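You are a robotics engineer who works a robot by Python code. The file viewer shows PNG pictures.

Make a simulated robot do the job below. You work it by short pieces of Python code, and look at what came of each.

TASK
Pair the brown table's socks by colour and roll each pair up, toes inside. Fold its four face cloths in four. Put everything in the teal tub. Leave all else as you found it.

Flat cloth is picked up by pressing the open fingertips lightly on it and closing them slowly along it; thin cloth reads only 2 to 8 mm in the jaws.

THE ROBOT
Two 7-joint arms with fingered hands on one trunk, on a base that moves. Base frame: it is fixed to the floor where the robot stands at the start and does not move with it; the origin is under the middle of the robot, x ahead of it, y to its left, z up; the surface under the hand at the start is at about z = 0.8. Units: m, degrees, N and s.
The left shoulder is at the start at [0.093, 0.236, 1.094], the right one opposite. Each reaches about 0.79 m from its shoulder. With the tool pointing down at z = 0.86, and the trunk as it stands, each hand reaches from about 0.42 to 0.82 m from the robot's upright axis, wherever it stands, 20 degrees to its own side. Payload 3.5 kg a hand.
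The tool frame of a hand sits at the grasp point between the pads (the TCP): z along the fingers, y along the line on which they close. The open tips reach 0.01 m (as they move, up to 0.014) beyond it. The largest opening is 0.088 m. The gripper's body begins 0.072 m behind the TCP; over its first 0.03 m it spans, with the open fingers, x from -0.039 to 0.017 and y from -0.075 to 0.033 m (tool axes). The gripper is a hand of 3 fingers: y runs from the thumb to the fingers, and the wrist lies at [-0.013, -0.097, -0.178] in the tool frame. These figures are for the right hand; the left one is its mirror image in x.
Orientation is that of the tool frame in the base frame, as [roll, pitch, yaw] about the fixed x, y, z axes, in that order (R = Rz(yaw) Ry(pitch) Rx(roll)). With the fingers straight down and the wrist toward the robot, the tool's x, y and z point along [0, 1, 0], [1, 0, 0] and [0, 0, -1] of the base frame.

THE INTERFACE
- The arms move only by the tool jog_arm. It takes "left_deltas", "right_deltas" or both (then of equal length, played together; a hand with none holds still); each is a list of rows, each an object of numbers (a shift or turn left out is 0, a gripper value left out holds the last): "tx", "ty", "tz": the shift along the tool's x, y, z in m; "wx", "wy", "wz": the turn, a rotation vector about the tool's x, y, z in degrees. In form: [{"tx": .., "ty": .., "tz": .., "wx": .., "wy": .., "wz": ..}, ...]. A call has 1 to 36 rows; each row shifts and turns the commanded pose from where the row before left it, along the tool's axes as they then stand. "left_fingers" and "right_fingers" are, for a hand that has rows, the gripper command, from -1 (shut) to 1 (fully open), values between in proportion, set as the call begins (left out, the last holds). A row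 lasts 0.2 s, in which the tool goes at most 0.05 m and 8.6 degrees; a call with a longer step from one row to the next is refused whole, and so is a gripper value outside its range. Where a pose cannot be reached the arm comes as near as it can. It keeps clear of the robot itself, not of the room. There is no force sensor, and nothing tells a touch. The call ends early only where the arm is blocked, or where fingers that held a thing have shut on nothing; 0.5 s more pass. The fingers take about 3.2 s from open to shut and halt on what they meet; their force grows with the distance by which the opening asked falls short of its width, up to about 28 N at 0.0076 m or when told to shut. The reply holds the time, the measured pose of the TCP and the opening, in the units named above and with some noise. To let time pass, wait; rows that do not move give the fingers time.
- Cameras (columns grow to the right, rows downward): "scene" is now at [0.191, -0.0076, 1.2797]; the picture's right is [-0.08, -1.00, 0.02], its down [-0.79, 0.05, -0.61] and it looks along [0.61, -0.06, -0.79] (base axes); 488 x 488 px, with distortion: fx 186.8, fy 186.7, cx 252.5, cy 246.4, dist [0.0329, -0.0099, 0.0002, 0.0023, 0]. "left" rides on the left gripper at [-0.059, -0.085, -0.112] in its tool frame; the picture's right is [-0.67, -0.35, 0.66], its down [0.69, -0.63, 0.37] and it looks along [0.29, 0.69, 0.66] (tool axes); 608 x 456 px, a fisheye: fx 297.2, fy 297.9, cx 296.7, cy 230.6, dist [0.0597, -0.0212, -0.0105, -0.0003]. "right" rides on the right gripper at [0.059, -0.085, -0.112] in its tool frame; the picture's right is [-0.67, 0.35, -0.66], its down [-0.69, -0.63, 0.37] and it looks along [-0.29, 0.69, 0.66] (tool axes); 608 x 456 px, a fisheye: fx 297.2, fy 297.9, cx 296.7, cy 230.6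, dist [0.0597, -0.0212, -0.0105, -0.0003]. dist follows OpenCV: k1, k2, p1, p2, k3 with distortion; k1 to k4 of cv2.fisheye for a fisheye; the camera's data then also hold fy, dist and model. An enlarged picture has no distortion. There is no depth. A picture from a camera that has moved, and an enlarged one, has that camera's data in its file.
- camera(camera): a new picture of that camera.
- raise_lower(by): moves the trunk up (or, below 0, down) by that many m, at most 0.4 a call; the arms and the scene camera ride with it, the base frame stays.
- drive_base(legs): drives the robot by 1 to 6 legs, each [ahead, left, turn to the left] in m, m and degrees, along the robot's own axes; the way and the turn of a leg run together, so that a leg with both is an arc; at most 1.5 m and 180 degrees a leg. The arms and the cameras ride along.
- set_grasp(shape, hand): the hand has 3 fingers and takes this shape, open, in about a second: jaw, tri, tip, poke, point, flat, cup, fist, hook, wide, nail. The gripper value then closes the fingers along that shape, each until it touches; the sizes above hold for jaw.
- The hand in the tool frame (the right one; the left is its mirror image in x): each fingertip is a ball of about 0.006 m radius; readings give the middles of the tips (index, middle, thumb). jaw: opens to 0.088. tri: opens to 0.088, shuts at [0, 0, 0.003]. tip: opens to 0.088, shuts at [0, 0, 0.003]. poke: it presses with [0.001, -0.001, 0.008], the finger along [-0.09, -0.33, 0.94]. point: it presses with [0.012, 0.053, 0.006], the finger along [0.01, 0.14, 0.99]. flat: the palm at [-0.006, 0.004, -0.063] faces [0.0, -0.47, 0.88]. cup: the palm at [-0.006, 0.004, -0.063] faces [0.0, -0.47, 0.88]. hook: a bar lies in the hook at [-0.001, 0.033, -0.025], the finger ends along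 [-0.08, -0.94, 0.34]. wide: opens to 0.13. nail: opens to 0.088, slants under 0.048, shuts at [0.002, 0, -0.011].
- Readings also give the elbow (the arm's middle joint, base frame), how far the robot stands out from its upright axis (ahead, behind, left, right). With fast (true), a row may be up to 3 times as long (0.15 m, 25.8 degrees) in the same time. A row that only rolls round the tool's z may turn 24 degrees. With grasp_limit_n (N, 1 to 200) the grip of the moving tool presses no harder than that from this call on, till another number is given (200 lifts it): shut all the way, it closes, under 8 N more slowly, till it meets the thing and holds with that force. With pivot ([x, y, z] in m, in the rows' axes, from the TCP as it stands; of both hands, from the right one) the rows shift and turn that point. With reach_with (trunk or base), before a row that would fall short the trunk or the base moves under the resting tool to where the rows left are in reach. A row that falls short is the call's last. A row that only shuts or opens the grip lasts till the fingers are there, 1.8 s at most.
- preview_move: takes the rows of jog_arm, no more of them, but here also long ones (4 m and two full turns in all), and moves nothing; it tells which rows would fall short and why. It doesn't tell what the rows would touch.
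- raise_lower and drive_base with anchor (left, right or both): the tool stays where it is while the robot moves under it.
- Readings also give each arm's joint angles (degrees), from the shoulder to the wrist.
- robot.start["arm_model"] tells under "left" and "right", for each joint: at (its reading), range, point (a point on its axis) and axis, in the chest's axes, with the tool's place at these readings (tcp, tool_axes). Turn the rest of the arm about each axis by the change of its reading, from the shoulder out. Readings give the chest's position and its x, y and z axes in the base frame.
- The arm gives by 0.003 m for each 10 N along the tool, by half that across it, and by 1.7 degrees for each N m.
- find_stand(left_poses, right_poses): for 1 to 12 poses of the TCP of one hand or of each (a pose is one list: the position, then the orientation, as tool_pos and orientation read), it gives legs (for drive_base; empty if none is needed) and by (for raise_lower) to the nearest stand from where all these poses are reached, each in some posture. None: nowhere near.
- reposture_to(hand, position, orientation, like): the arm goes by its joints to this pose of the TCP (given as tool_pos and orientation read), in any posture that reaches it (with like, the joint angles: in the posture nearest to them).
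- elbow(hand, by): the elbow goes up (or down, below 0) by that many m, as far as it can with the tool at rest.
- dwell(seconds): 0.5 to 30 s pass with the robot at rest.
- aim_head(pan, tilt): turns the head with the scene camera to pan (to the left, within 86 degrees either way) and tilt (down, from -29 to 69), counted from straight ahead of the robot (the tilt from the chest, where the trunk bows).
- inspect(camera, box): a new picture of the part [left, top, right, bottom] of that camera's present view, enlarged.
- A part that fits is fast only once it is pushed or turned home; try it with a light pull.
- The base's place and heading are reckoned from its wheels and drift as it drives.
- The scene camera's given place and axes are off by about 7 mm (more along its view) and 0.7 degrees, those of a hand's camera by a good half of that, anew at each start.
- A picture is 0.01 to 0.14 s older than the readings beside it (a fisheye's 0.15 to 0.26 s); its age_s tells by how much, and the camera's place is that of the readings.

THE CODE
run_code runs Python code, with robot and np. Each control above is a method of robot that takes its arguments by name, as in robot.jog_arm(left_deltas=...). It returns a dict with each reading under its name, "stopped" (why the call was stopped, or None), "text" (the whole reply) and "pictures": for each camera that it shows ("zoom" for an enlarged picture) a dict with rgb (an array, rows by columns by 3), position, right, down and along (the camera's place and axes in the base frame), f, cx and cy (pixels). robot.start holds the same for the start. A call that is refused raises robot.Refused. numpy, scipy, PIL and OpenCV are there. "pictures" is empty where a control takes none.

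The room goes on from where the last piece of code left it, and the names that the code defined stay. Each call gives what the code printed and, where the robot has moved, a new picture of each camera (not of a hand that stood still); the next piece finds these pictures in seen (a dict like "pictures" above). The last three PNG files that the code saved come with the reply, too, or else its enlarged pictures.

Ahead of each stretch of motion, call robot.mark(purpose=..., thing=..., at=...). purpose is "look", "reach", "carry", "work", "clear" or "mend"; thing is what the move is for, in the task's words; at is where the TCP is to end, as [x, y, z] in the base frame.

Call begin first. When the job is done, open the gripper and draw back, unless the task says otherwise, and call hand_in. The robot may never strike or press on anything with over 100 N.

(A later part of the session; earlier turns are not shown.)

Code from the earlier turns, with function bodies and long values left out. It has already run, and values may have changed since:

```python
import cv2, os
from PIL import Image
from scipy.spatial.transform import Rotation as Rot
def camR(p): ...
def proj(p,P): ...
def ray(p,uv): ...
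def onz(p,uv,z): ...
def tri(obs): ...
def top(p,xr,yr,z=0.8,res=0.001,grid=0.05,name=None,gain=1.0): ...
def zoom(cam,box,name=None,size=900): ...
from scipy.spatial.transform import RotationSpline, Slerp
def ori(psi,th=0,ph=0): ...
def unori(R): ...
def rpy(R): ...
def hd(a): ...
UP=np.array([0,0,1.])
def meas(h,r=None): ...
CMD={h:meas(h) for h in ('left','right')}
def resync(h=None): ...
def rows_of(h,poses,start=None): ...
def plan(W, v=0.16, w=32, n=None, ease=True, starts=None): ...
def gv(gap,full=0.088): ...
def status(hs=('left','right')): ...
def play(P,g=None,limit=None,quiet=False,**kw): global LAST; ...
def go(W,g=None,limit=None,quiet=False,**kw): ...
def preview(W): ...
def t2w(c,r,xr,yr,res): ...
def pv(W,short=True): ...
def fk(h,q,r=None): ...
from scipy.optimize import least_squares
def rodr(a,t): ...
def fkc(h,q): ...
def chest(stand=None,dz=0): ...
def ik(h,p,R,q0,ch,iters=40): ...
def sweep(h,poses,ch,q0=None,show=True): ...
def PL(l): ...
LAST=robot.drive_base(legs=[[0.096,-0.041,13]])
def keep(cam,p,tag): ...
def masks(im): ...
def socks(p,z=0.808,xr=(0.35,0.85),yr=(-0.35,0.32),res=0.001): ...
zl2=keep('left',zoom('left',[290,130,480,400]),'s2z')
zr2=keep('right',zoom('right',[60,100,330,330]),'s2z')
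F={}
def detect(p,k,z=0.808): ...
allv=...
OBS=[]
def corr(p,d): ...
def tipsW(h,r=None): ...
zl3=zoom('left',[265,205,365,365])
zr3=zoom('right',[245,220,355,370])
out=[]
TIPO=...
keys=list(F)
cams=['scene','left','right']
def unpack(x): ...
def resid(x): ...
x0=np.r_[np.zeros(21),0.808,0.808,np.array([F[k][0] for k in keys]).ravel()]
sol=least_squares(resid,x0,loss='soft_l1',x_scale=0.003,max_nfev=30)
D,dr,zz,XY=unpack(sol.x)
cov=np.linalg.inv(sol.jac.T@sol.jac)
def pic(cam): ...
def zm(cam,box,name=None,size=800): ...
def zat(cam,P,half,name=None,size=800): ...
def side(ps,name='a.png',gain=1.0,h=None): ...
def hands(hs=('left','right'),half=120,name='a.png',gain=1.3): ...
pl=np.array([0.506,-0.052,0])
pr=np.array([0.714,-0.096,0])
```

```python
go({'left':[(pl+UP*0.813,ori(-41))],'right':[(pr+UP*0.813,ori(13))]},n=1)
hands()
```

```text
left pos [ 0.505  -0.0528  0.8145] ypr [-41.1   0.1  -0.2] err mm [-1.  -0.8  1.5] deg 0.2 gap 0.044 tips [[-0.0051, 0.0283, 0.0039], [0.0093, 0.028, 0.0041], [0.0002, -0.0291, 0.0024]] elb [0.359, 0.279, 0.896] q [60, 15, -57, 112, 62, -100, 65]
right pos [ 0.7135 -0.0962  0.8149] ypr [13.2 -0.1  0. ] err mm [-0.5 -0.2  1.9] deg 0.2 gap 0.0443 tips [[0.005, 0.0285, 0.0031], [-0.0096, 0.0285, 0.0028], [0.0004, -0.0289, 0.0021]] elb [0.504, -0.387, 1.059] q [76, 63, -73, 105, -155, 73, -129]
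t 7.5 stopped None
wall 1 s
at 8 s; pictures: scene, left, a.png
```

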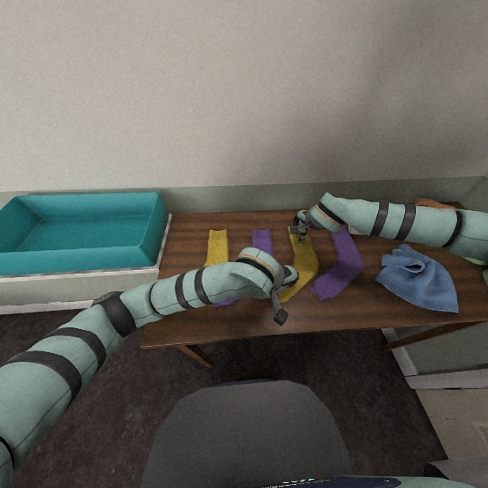

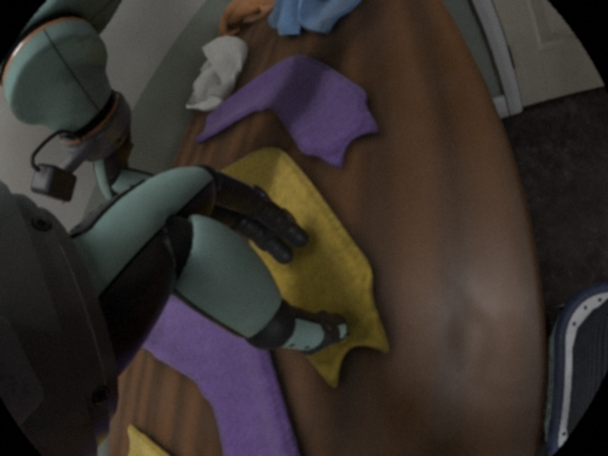

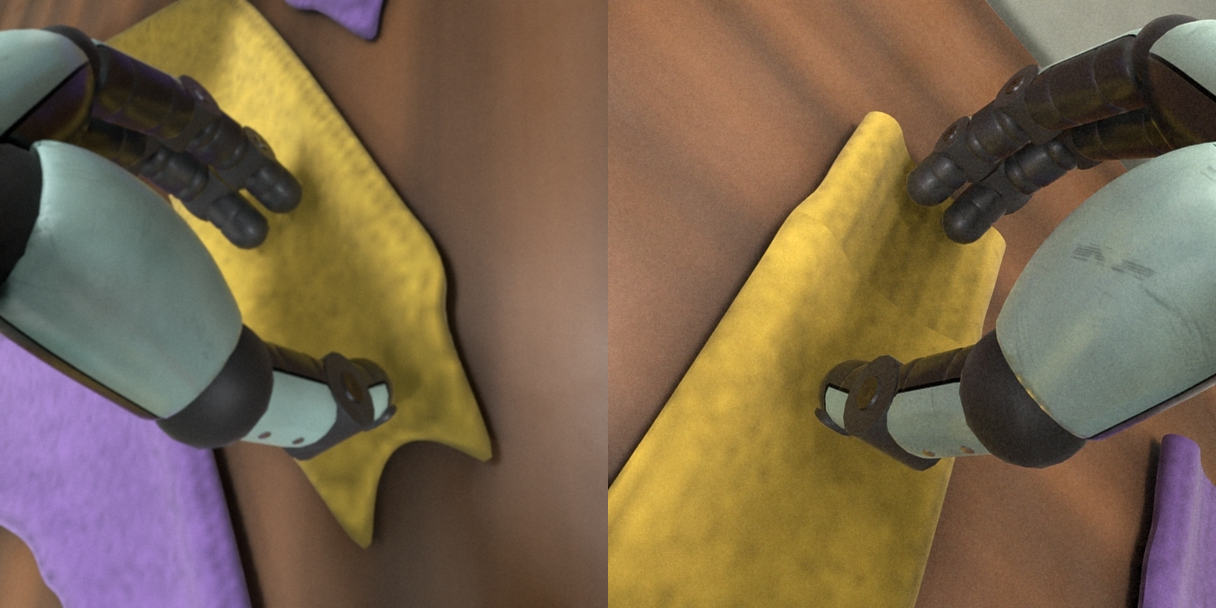

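```python
go({'left':[(pl+UP*0.810,ori(-41))],'right':[(pr+UP*0.8095,ori(13))]},n=1)
```

```text
left pos [ 0.5048 -0.0526  0.8123] ypr [-41.1   0.1  -0.2] err mm [-1.2 -0.6  2.3] deg 0.2 gap 0.044 tips [[-0.0051, 0.0283, 0.0039], [0.0093, 0.028, 0.0041], [0.0002, -0.0291, 0.0024]] elb [0.358, 0.28, 0.895] q [59, 15, -57, 112, 62, -99, 64]
right pos [ 0.7133 -0.0959  0.8116] ypr [13.2 -0.1  0. ] err mm [-0.7  0.1  2.1] deg 0.2 gap 0.0443 tips [[0.005, 0.0285, 0.0031], [-0.0096, 0.0285, 0.0028], [0.0004, -0.0289, 0.0021]] elb [0.504, -0.386, 1.057] q [76, 62, -73, 104, -156, 72, -128]
t 8.2 stopped None
wall 3 s
at 8 s; pictures: scene, right
```

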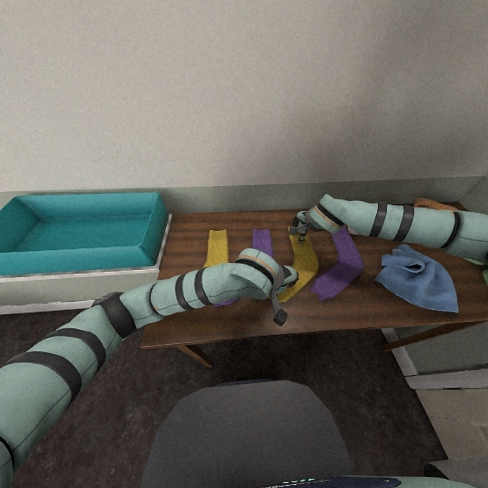

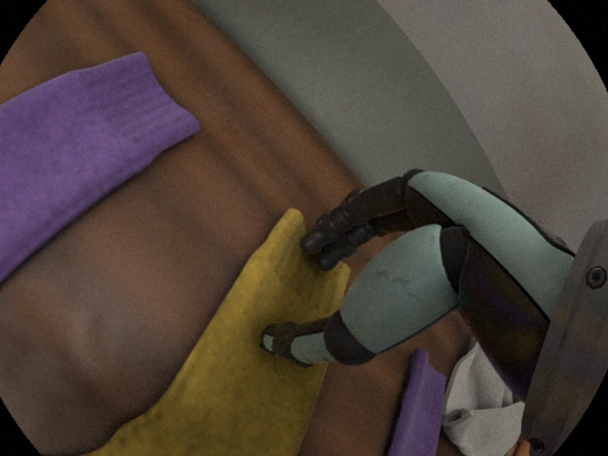

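```python
def lin(h,p1,R1=None,n=6,hold=0):
    p0,Ra=CMD[h]; R1=Ra if R1 is None else R1; s=Slerp([0,1],Rot.from_matrix(np.array([Ra,R1])))
    l=[(p0+(np.array(p1)-p0)*k/n,s(k/n).as_matrix()) for k in range(1,n+1)]
    return l+[l[-1]]*hold
gl=pl+0.016*hd(-41); gr=pr-0.016*hd(13)
play({'left':lin('left',gl+UP*0.8095,n=6,hold=2),'right':lin('right',gr+UP*0.809,n=6,hold=2)},g={'left':-1,'right':-1},limit=10)
hands()
```

```text
left pos [ 0.5172 -0.0627  0.8118] ypr [-41.1   0.1  -0.2] err mm [-0.9 -0.2  2.3] deg 0.2 gap 0.0 tips [[-0.0055, 0.002, 0.0051], [0.0091, 0.0043, 0.0042], [0.0003, -0.01, 0.0026]] elb [0.364, 0.269, 0.899] q [61, 13, -57, 108, 62, -98, 62]
right pos [ 0.6973 -0.0996  0.8122] ypr [13.2 -0.1  0. ] err mm [-1.1 -0.   3.2] deg 0.2 gap 0.0 tips [[0.0043, 0.0016, 0.0032], [-0.0088, 0.0018, 0.0039], [0.0001, -0.0095, 0.0046]] elb [0.5, -0.394, 1.06] q [75, 64, -74, 109, -157, 74, -126]
t 10.3 stopped None
wall 16 s
at 11 s; pictures: scene, right, left, a.png
```

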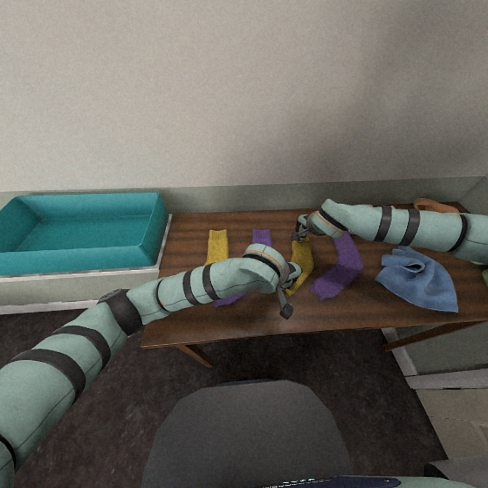

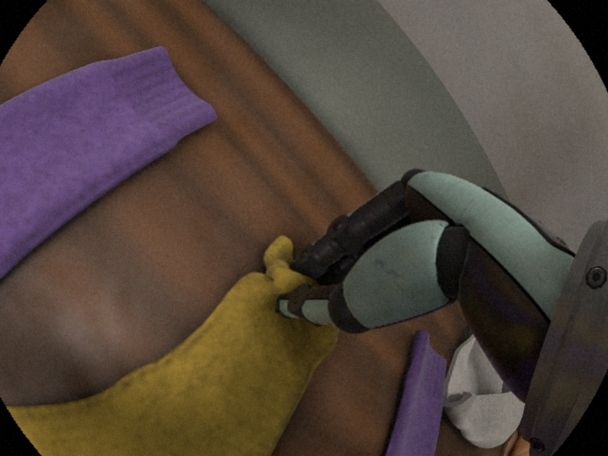

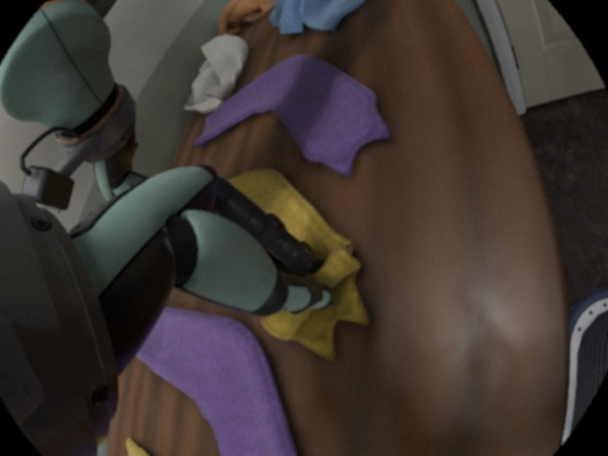

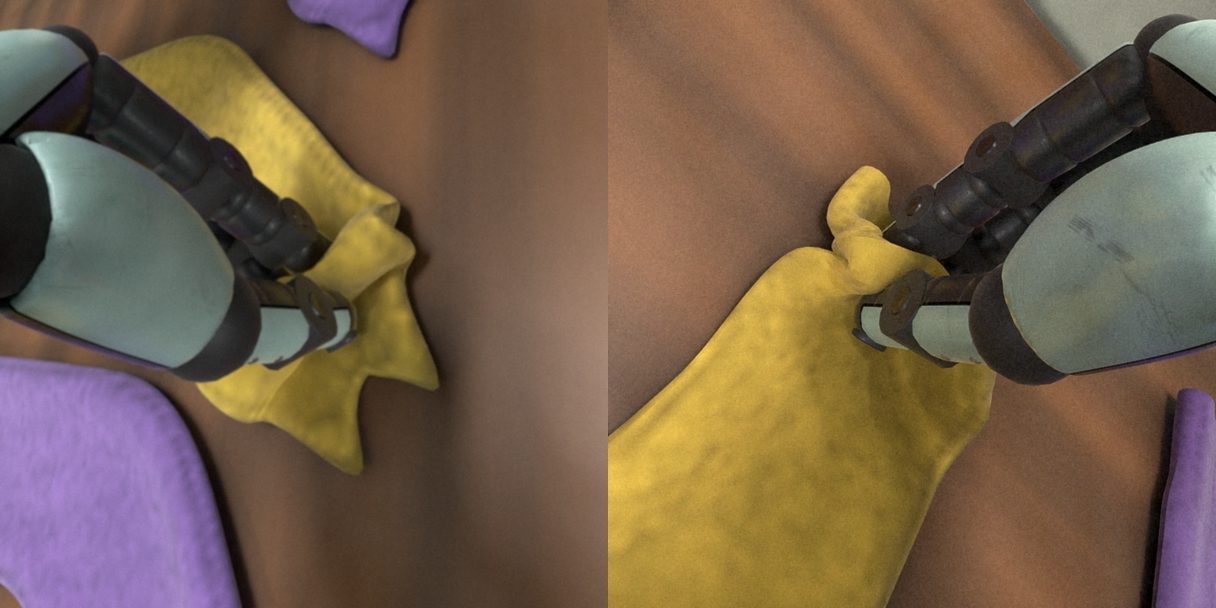

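```python
def rigid(a,b,dang):
    Rz=Rot.from_euler('z',dang,degrees=True).as_matrix(); a=np.r_[a[:2],0]; b=np.r_[b[:2],0]
    return lambda p: Rz@(np.array(p)-a)+b
FX={k:q for k,q in zip(keys,XY)}
cen=lambda s: np.mean([FX[s+k] for k in ('hl','hr','cl','cr')],0)
ang=lambda s: np.degrees(np.arctan2(*((FX[s+'cl']+FX[s+'cr']-FX[s+'hl']-FX[s+'hr'])[::-1])))
print(ang('Y1')-ang('Y2'),cen('Y1')-cen('Y2'))
T=rigid(cen('Y2'),cen('Y1'),ang('Y1')-ang('Y2'))
tl,tr=T(gl),T(gr); nrm=hd(78)
W={'left':[(gl+UP*0.87+0.02*nrm*-0.3,ori(-41)),(gl*0.7+tl*0.3+UP*0.915,ori(-41)),(tl-0.04*nrm+UP*0.91,ori(-41.5))],
   'right':[(gr+UP*0.87+0.02*nrm*-0.3,ori(13)),(gr*0.7+tr*0.3+UP*0.915,ori(13)),(tr-0.04*nrm+UP*0.91,ori(12.5))]}
print(pv(W))
robot.mark(purpose='carry',thing='yellow sock',at=(tr+UP*0.825).tolist())
go(W,v=0.12)
za=zm('scene',[150,170,320,340],'a.png')
```

```text
-1.2140320459947809 [-0.05986156  0.26119855]
every row is in reach
left pos [0.4492 0.1616 0.9115] ypr [-41.5  -0.    0. ] err mm [-0.5  0.1  1.5] deg 0.0 gap 0.0 tips [[-0.0032, 0.0011, 0.0025], [0.0104, 0.0022, 0.0032], [0.0022, -0.0086, 0.0027]] elb [0.265, 0.452, 0.9449] q [47, 51, -24, 141, 98, -107, 57]
right pos [0.6282 0.1213 0.9111] ypr [12.6  0.  -0.2] err mm [-1.   0.7  1.1] deg 0.2 gap 0.0 tips [[0.0033, 0.0013, 0.0039], [-0.0088, 0.0009, 0.0032], [-0.0008, -0.0091, 0.0033]] elb [0.54, -0.195, 1.147] q [107, 33, -86, 96, -148, 93, -115]
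t 15.1 stopped None
wall 32 s
at 15 s; pictures: scene, right, left, a.png
```

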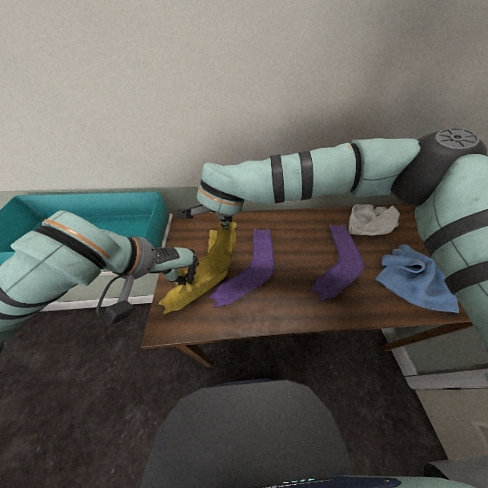

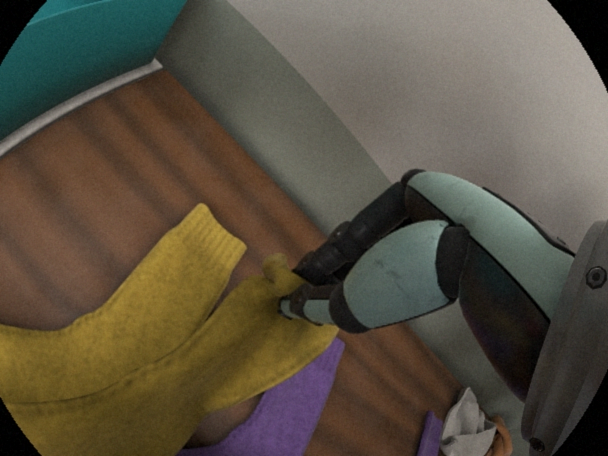

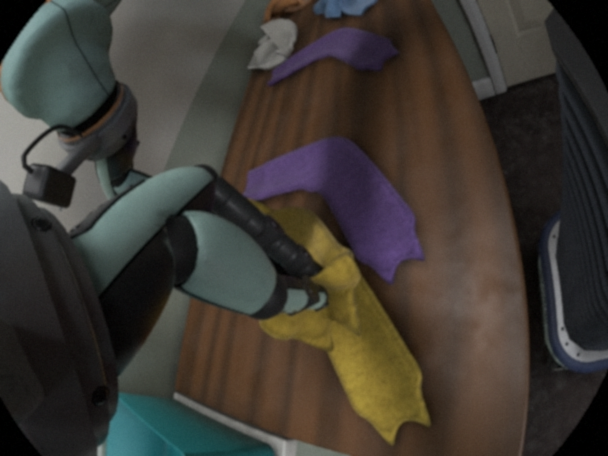

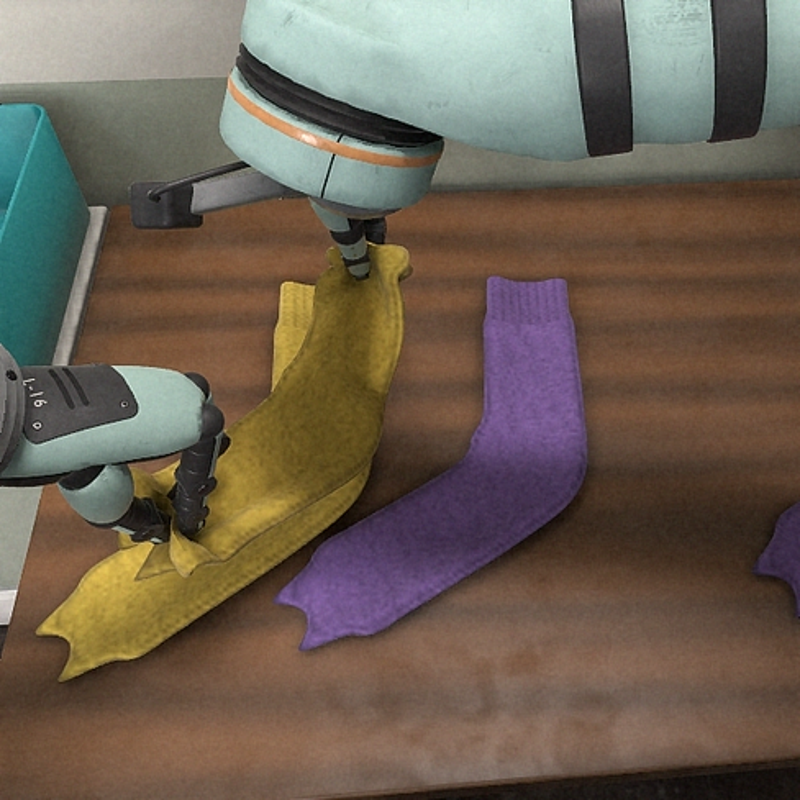

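```python
W={'left':[(tl-0.035*nrm+UP*0.875,ori(-41.5)),(tl-0.013*nrm+UP*0.845,ori(-42)),(tl+UP*0.818,ori(-42))],
   'right':[(tr-0.035*nrm+UP*0.875,ori(12.5)),(tr-0.013*nrm+UP*0.845,ori(12)),(tr+UP*0.818,ori(12))]}
go(W,v=0.08)
robot.mark(purpose='clear',thing='yellow sock',at=(T(pr)+UP*0.88).tolist())
play({'left':lin('left',T(pl)+UP*0.818,n=7),'right':lin('right',T(pr)+UP*0.818,n=7)},g={'left':gv(0.045),'right':gv(0.045)})
za=zm('scene',[150,170,320,340],'a.png'); hands(name='b.png')
```

```text
left pos [0.4571 0.2004 0.8196] ypr [-42.   -0.1  -0.2] err mm [-0.9 -0.2  1.6] deg 0.2 gap 0.0 tips [[-0.0032, 0.0011, 0.0025], [0.0104, 0.0022, 0.0032], [0.0022, -0.0086, 0.0027]] elb [0.185, 0.436, 0.882] q [27, 46, -19, 134, 84, -96, 31]
right pos [0.6363 0.1599 0.8197] ypr [12.   0.1  0.2] err mm [-1.2  0.2  1.7] deg 0.2 gap 0.0 tips [[0.0033, 0.0013, 0.0039], [-0.0088, 0.0009, 0.0032], [-0.0008, -0.0091, 0.0033]] elb [0.53, -0.144, 1.102] q [103, 21, -95, 82, -148, 80, -106]
t 17.3 stopped None
wall 19 s
left pos [0.4452 0.2113 0.8193] ypr [-42.   -0.1  -0.2] err mm [-1.  -0.1  1.3] deg 0.2 gap 0.0448 tips [[-0.0048, 0.0288, 0.0041], [0.0091, 0.0279, 0.0034], [0.0, -0.0294, 0.0023]] elb [0.169, 0.441, 0.882] q [24, 47, -16, 136, 86, -96, 29]
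right pos [0.652  0.1638 0.8196] ypr [12.   0.1  0.2] err mm [-1.2  0.8  1.6] deg 0.2 gap 0.044 tips [[0.0049, 0.0279, 0.0029], [-0.0098, 0.0283, 0.0027], [0.0002, -0.0308, 0.0033]] elb [0.53, -0.14, 1.099] q [103, 20, -94, 78, -147, 79, -108]
t 19.0 stopped None
wall 14 s
at 19 s; pictures: scene, right, left, a.png, b.png
```

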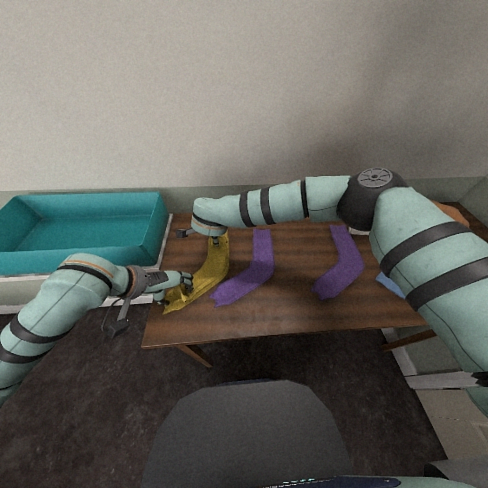

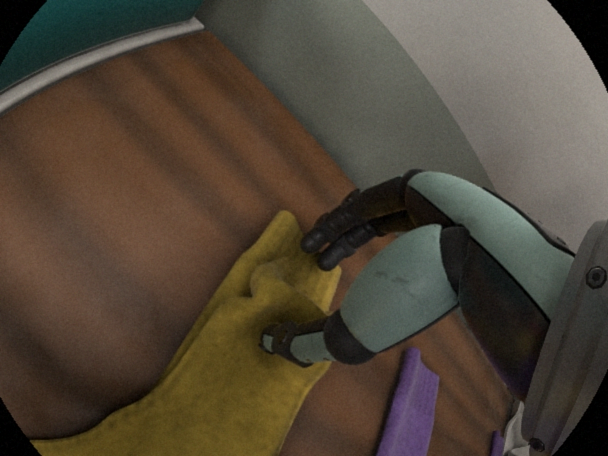

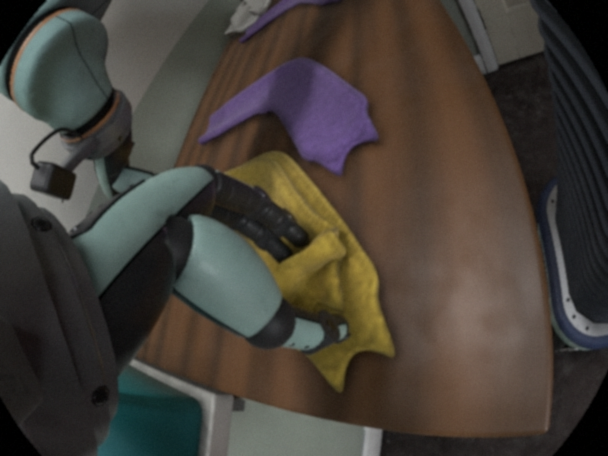

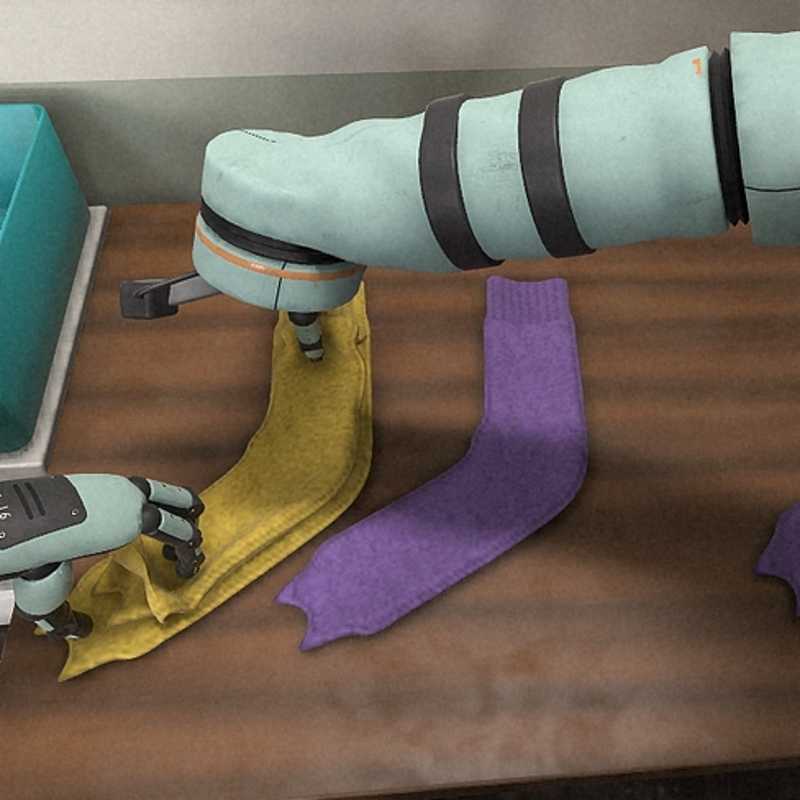

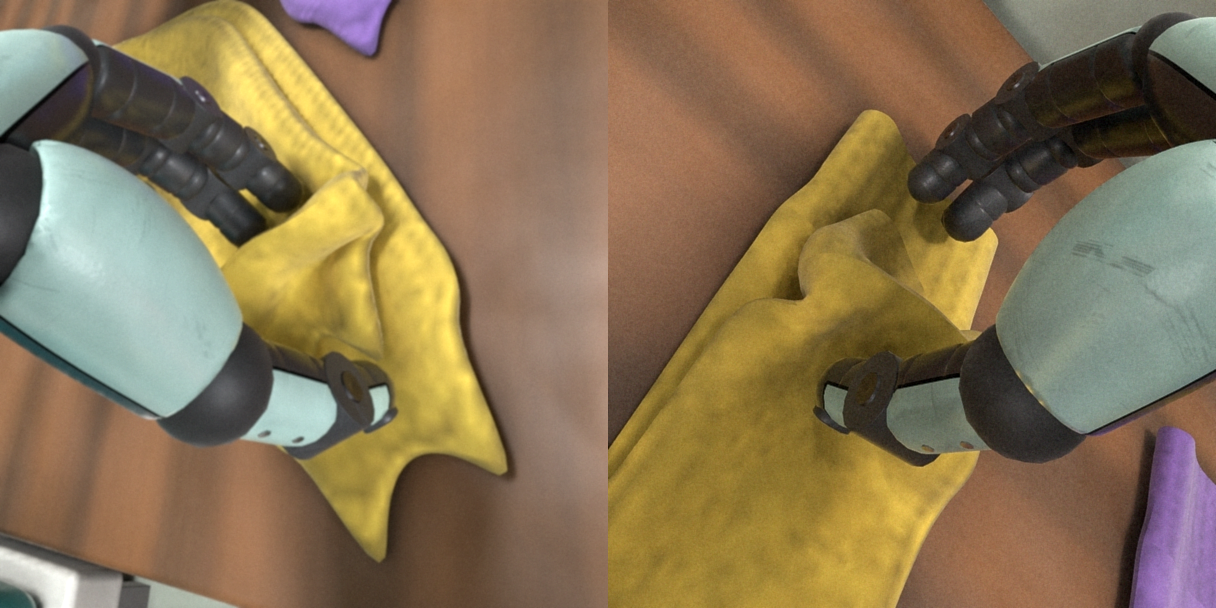

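```python
a=zat('right',meas('right')[0],60); b=zat('left',meas('left')[0],70); side([a,b],'a.png',1.4)
c=zat('scene',[0.445,0.21,0.81],35,'b.png')
```

```text
at 19 s; pictures: a.png, b.png
```

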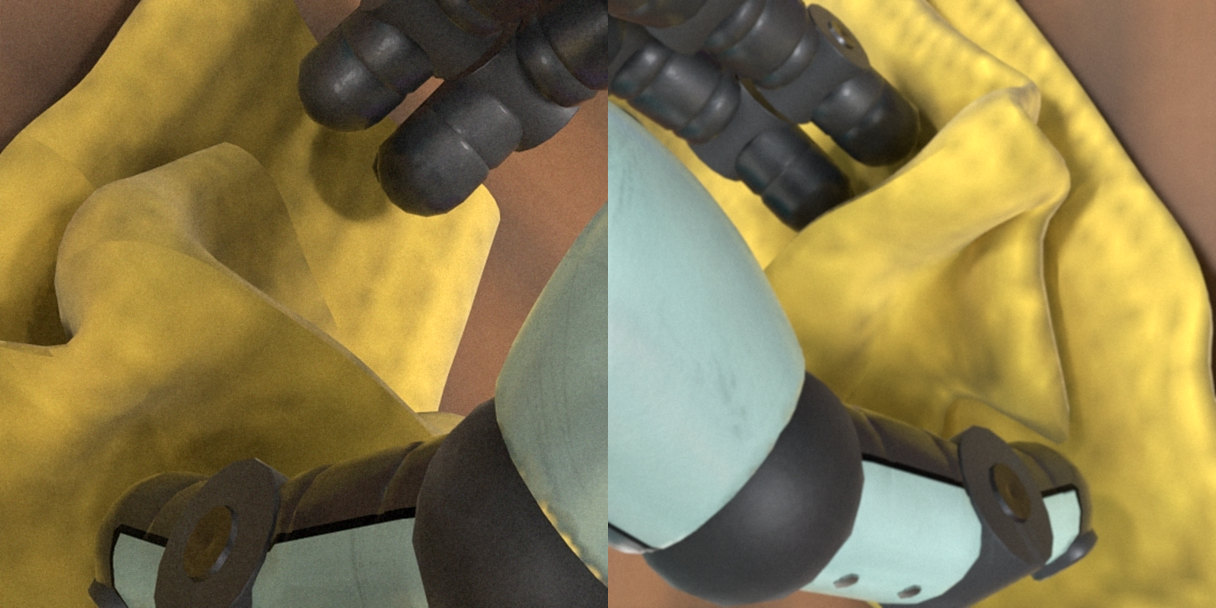

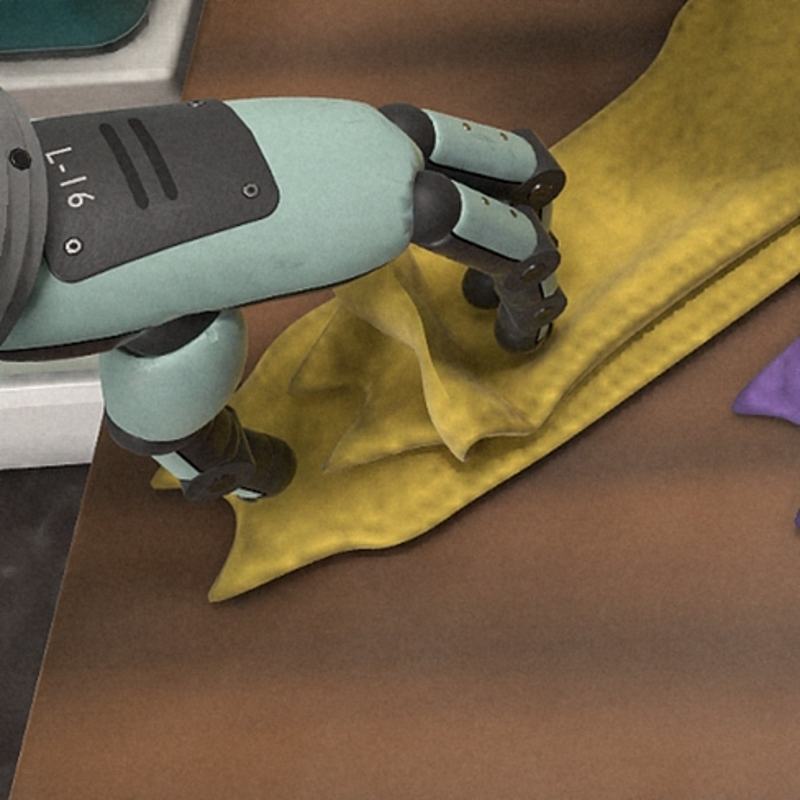

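```python
p0l=CMD['left'][0].copy(); p0r=CMD['right'][0].copy()
robot.mark(purpose='work',thing='yellow socks',at=(p0l-0.035*hd(-42)+UP*0.003).tolist())
W={'left':[(p0l-0.008*hd(-42)+UP*0.003,ori(-42)),(p0l-0.036*hd(-42)+UP*0.002,ori(-42))],'right':[(p0r+0.01*hd(12)+UP*0.003,ori(12)),(p0r+0.045*hd(12)+UP*0.002,ori(12))]}
go(W,v=0.04)
a=zat('right',meas('right')[0],90); b=zat('left',meas('left')[0],90); side([a,b],'a.png',1.4)
c=zat('scene',[0.445,0.21,0.81],40,'b.png')
```

```text
left pos [0.4182 0.2356 0.8217] ypr [-42.1  -0.1  -0.2] err mm [-1.2  0.1  1.7] deg 0.2 gap 0.0448 tips [[-0.0048, 0.0288, 0.0041], [0.0091, 0.0279, 0.0034], [0.0, -0.0294, 0.0023]] elb [0.13, 0.456, 0.895] q [16, 52, -10, 139, 89, -93, 25]
right pos [0.6958 0.1734 0.8217] ypr [12.   0.1  0.2] err mm [-1.4  1.1  1.7] deg 0.2 gap 0.044 tips [[0.0049, 0.0279, 0.0029], [-0.0098, 0.0283, 0.0027], [0.0002, -0.0308, 0.0033]] elb [0.524, -0.125, 1.088] q [102, 17, -93, 64, -141, 73, -117]
t 20.8 stopped None
wall 15 s
at 21 s; pictures: scene, right, left, a.png, b.png
```

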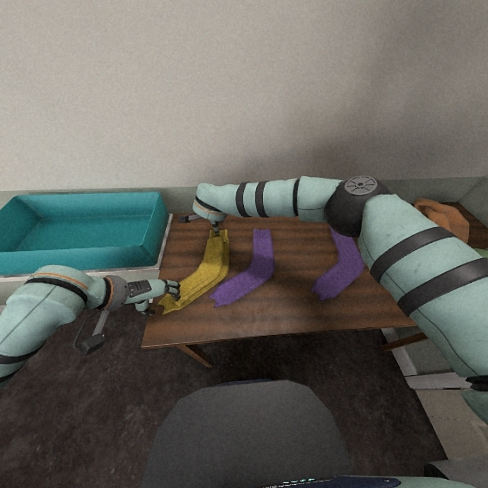

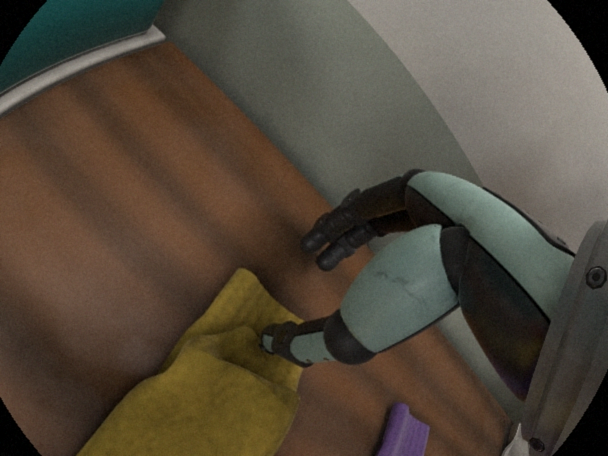

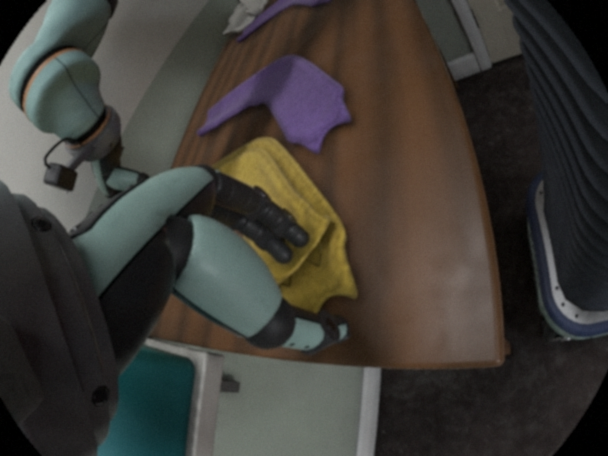

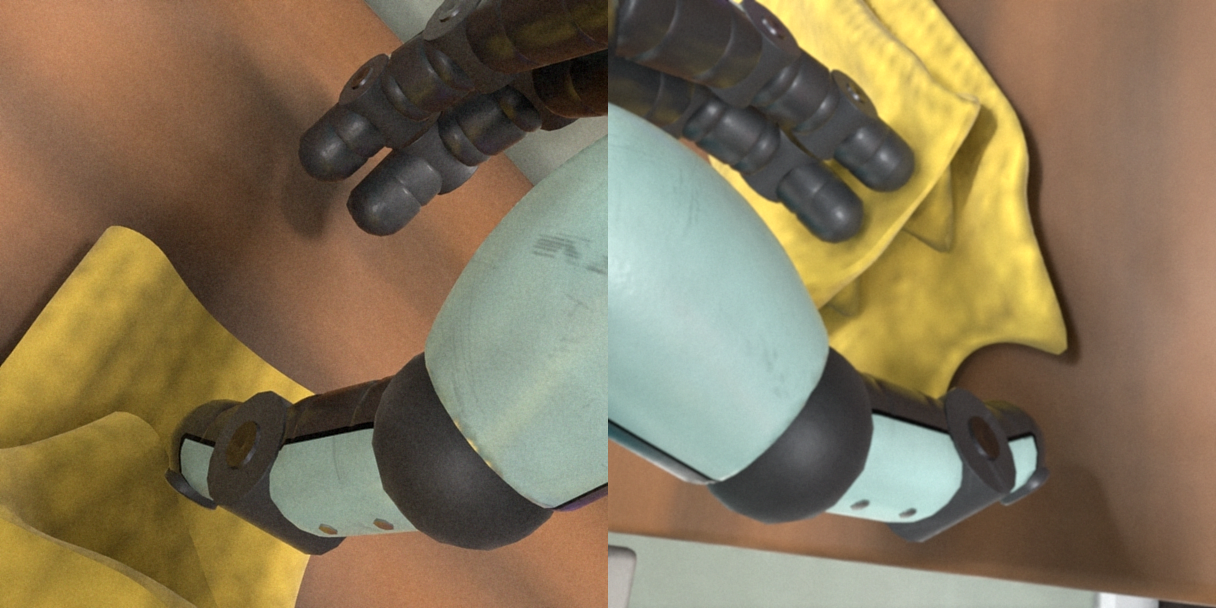

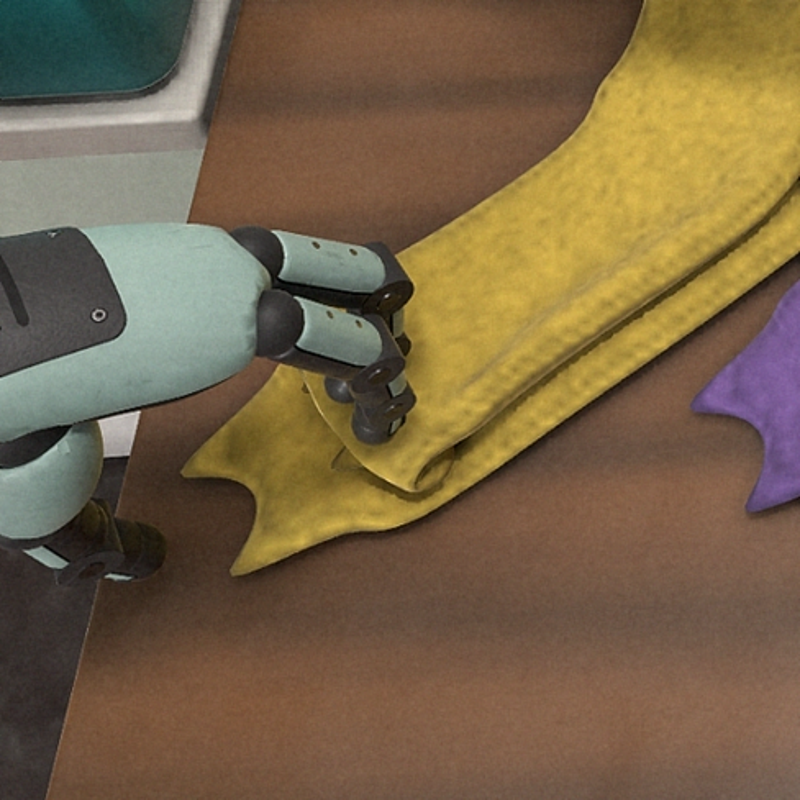

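```python
def pad(P):
    N=max(len(l) for l in P.values()); return {h:l+[l[-1]]*(N-len(l)) for h,l in P.items()}
def seg(h,W,start=None,**kw): return plan({h:W},starts={h:start or CMD[h]},**kw)[h]
ZT=0.801
P2c=np.array([0.742,-0.230,0])
rpath=seg('right',[((0.70,0.15,0.88),ori(12)),((0.71,0.0,0.94),ori(9)),(P2c+UP*0.93,ori(6))],v=0.2)
print(len(rpath))
q=CMD['left'][0].copy(); q[2]=0.8095; q=q+0.003*hd(48)+0.002*hd(-42)
robot.mark(purpose='reach',thing='toes of the yellow socks',at=q.tolist())
play({'left':lin('left',q,n=3),'right':rpath[:3]})
q2=q+0.02*hd(-42)
play(pad({'left':lin('left',q2,n=7,hold=1),'right':rpath[3:]}),g={'left':-1},limit=10)
b=zat('left',meas('left')[0],90); c=zat('scene',[0.445,0.21,0.81],40); side([b,c],'a.png',1.2)
```

```text
13
left pos [0.4213 0.2352 0.8141] ypr [-42.1  -0.6  -0.3] err mm [-1.6 -1.2  4.6] deg 0.7 gap 0.044 tips [[-0.0056, 0.0286, 0.0035], [0.0086, 0.0276, 0.0033], [0.0, -0.0294, 0.0023]] elb [0.126, 0.448, 0.887] q [15, 50, -10, 137, 88, -93, 22]
right pos [0.6999 0.1307 0.8987] ypr [11.5 -0.1 -0.3] err mm [-1.7  0.5  1.2] deg 0.3 gap 0.044 tips [[0.0049, 0.0279, 0.0029], [-0.0098, 0.0283, 0.0027], [0.0002, -0.0308, 0.0033]] elb [0.536, -0.174, 1.142] q [108, 29, -91, 78, -139, 79, -120]
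t 21.9 stopped None
wall 18 s
left pos [0.4377 0.2209 0.814 ] ypr [-42.   -0.2  -0.2] err mm [-0.1 -2.1  4.5] deg 0.3 gap 0.0 tips [[-0.0046, 0.0018, 0.0031], [0.0102, -0.0028, 0.003], [0.0005, -0.0005, 0.0033]] elb [0.151, 0.443, 0.883] q [20, 48, -14, 135, 86, -94, 25]
right pos [ 0.7412 -0.2298  0.9313] ypr [ 6.2 -0.2 -0.2] err mm [-0.8  0.2  1.3] deg 0.3 gap 0.044 tips [[0.0049, 0.0279, 0.0029], [-0.0098, 0.0283, 0.0027], [0.0002, -0.0308, 0.0033]] elb [0.445, -0.451, 1.175] q [100, 86, -92, 106, -128, 62, -137]
t 25.0 stopped None
wall 51 s
at 25 s; pictures: scene, right, left, a.png
```

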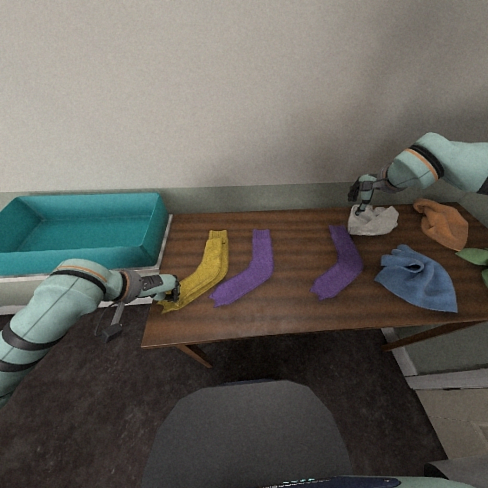

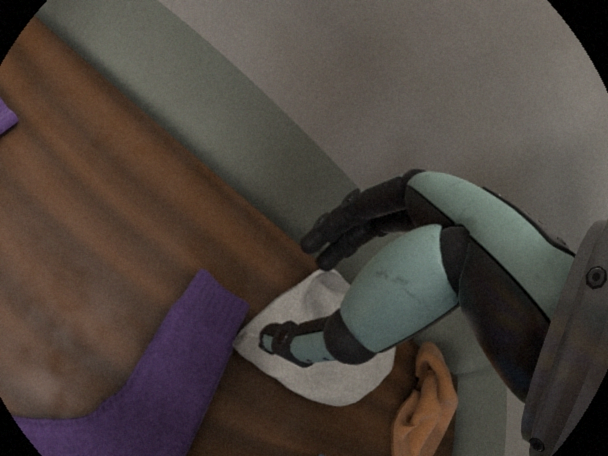

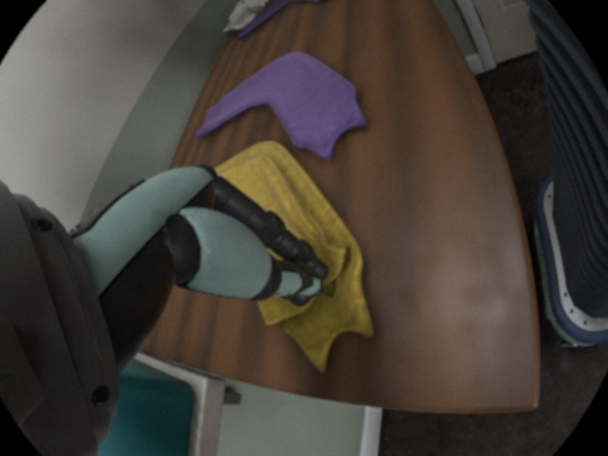

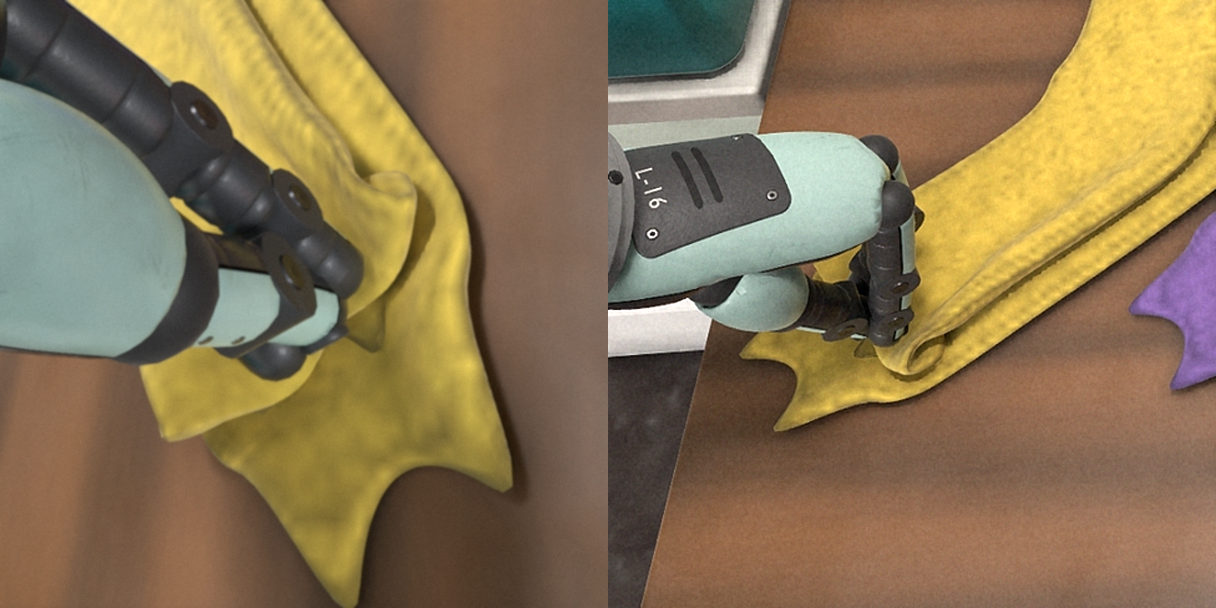

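```python
def sl(P,o,a): 
    P=np.atleast_2d(P); return np.stack([(P-o)@hd(a),(P-o)@hd(a+90),P[:,2]],1).round(4)
o=np.array([0.4377,0.2209,0])
N=onz(b,[[420,467],[510,490],[352,606],[380,350]],0.803); print(N.round(4)); print(sl(N,o,-42))
print(sl(onz(b,[[410,260],[165,440],[412,175]],0.812),o,-42))
print(sl(onz(c,[[(793-608)*488/608,385*488/608],[(778-608)*488/608,430*488/608],[(741-608)*488/608,357*488/608]],0.803),o,-42))
def topr(p,o,a,sr,lr,z=0.805,res=0.0004,grid=0.02,gain=1.0):
    # view from above, heading a up; labels are s (along) and l (left) in cm
    ss=np.arange(sr[1],sr[0],-res); ls=np.arange(lr[1],lr[0],-res); S,L=np.meshgrid(ss,ls,indexing='ij')
    P=np.r_[o[:2],z]+S.reshape(-1,1)*hd(a)+L.reshape(-1,1)*hd(a+90)
    uv=proj(p,P).astype(np.float32).reshape(S.shape+(2,))
    im=np.clip(cv2.remap(p['rgb'],uv[...,0],uv[...,1],cv2.INTER_CUBIC)*float(gain),0,255).astype(np.uint8); ov=im.copy()
    gs=[(x,int(round((sr[1]-x)/res))) for x in np.arange(np.ceil(sr[0]/grid-1e-9)*grid,sr[1],grid)]
    gl_=[(y,int(round((lr[1]-y)/res))) for y in np.arange(np.ceil(lr[0]/grid-1e-9)*grid,lr[1],grid)]
    for x,r in gs: cv2.line(ov,(0,r),(im.shape[1],r),(255,255,255),1)
    for y,c_ in gl_: cv2.line(ov,(c_,0),(c_,im.shape[0]),(255,255,255),1)
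    im=cv2.addWeighted(im,0.82,ov,0.18,0)
    for x,r in gs: cv2.putText(im,'%d'%round(x*100),(2,r-2),0,0.42,(0,255,255),1)
    for y,c_ in gl_: cv2.putText(im,'%d'%round(y*100),(c_-8,12),0,0.42,(0,255,255),1)
    return im
e=zat('scene',[0.54,0.16,0.81],55)
side([topr(e,o,-42,(-0.07,0.30),(-0.08,0.22),res=0.0005)],'a.png')
```

```text
[[0.4149 0.2425 0.803 ]
 [0.4    0.2418 0.803 ]
 [0.4211 0.2643 0.803 ]
 [0.427  0.2268 0.803 ]]
[[-3.14e-02  8.00e-04  8.03e-01]
 [-4.20e-02 -9.70e-03  8.03e-01]
 [-4.14e-02  2.12e-02  8.03e-01]
 [-1.19e-02 -2.80e-03  8.03e-01]]
[[-0.009  -0.0183  0.812 ]
 [-0.0026  0.0379  0.812 ]
 [ 0.0029 -0.0263  0.812 ]]
[[-0.0309  0.0013  0.803 ]
 [-0.0409 -0.0097  0.803 ]
 [-0.0403  0.0214  0.803 ]]
at 25 s; pictures: a.png
```

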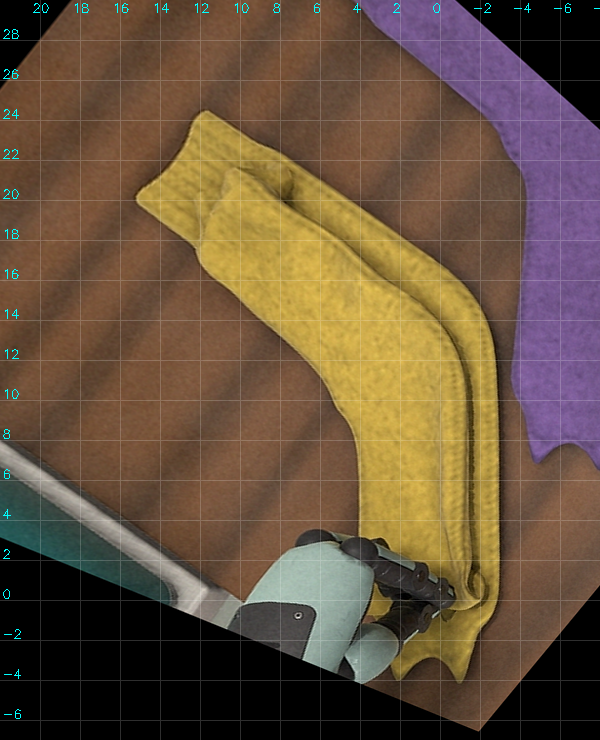

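```python
A=-42
def SP(s,l,z,o_=None,a=None):
    o_=o if o_ is None else o_; a=A if a is None else a
    return np.r_[o_[:2],z]+s*hd(a)+l*hd(a+90)
robot.mark(purpose='mend',thing='toes of the yellow socks',at=SP(-0.002,0.003,0.809).tolist())
P=seg('left',[(SP(0,0.001,0.828),ori(A,-2)),(SP(-0.002,0.003,0.83),ori(A,-4))],n=5)
P+=seg('left',[(SP(-0.002,0.003,0.8085),ori(A,-4))],start=P[-1],n=4)
play({'left':P},g={'left':gv(0.033)})
print(sl(tipsW('left'),o,A))
b=zat('left',meas('left')[0],90)
play({'left':lin('left',SP(0.012,0.003,0.8085),ori(A,-3),n=5,hold=1)},g={'left':-1},limit=10)
b2=zat('left',meas('left')[0],90); c=zat('scene',[0.445,0.21,0.81],40); side([b,b2,c],'a.png',1.2,h=500)
```

```text
left pos [0.438  0.2229 0.8128] ypr [-42.   -4.2   0.1] err mm [-0.2 -1.6  4.3] deg 0.2 gap 0.0332 tips [[-0.005, 0.0221, 0.0032], [0.0084, 0.0216, 0.0031], [0.0, -0.0235, 0.0034]] elb [0.132, 0.435, 0.873] q [16, 46, -11, 136, 84, -90, 19]
t 27.3 stopped None
wall 30 s
[[ 0.0212 -0.0033  0.8112]
 [ 0.0207  0.0101  0.8113]
 [-0.0243  0.0017  0.8077]]
left pos [0.4486 0.2123 0.8141] ypr [-42.   -3.4   0.2] err mm [-0.  -2.8  5.6] deg 0.4 gap 0.0 tips [[-0.0056, 0.0037, 0.0043], [0.0088, 0.0041, 0.0029], [0.0001, -0.0082, 0.0027]] elb [0.151, 0.433, 0.872] q [20, 45, -14, 135, 83, -92, 23]
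t 28.9 stopped None
wall 26 s
at 29 s; pictures: scene, left, a.png
```

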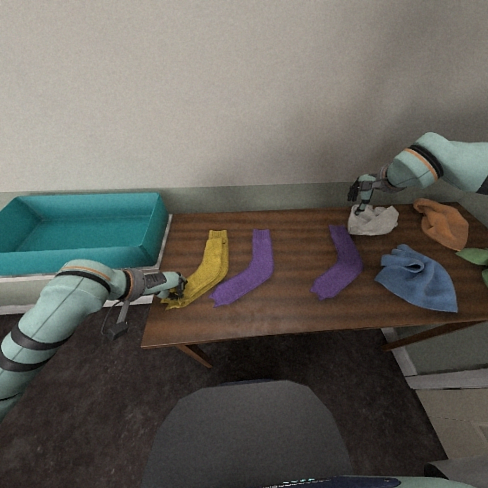

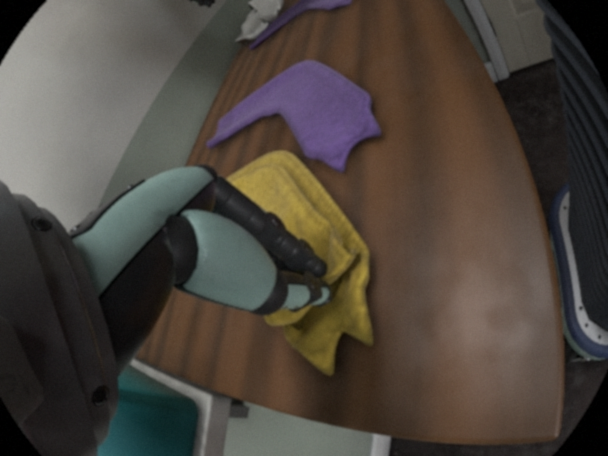

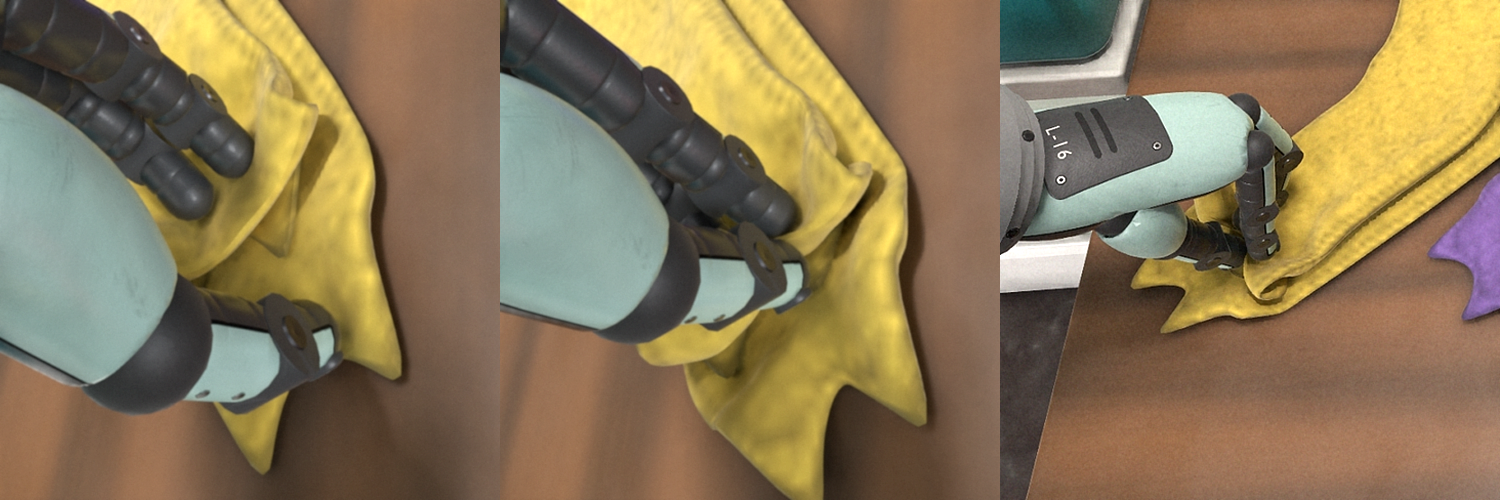

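```python
robot.mark(purpose='work',thing='yellow socks',at=SP(0.03,0.003,0.845).tolist())
go({'left':[(SP(0.014,0.003,0.83),ori(A,3)),(SP(0.025,0.003,0.842),ori(A,15))]},v=0.06)
def look(P=None,h='left',hs=45,hl=100,name='a.png'):
    P=meas(h)[0] if P is None else P
    b=zat(h,P,hl); c=zat('scene',P,hs); side([b,c],name,1.2); return b,c
b,c=look()
```

```text
left pos [0.4576 0.2051 0.8435] ypr [-42.   15.3   0.1] err mm [-0.7 -1.3  1.5] deg 0.3 gap 0.0 tips [[-0.0038, 0.0029, 0.004], [0.0106, 0.0012, 0.0027], [0.0014, -0.0065, 0.0033]] elb [0.258, 0.453, 0.94] q [46, 52, -31, 130, 101, -112, 50]
t 30.6 stopped None
wall 24 s
at 31 s; pictures: scene, left, a.png
```

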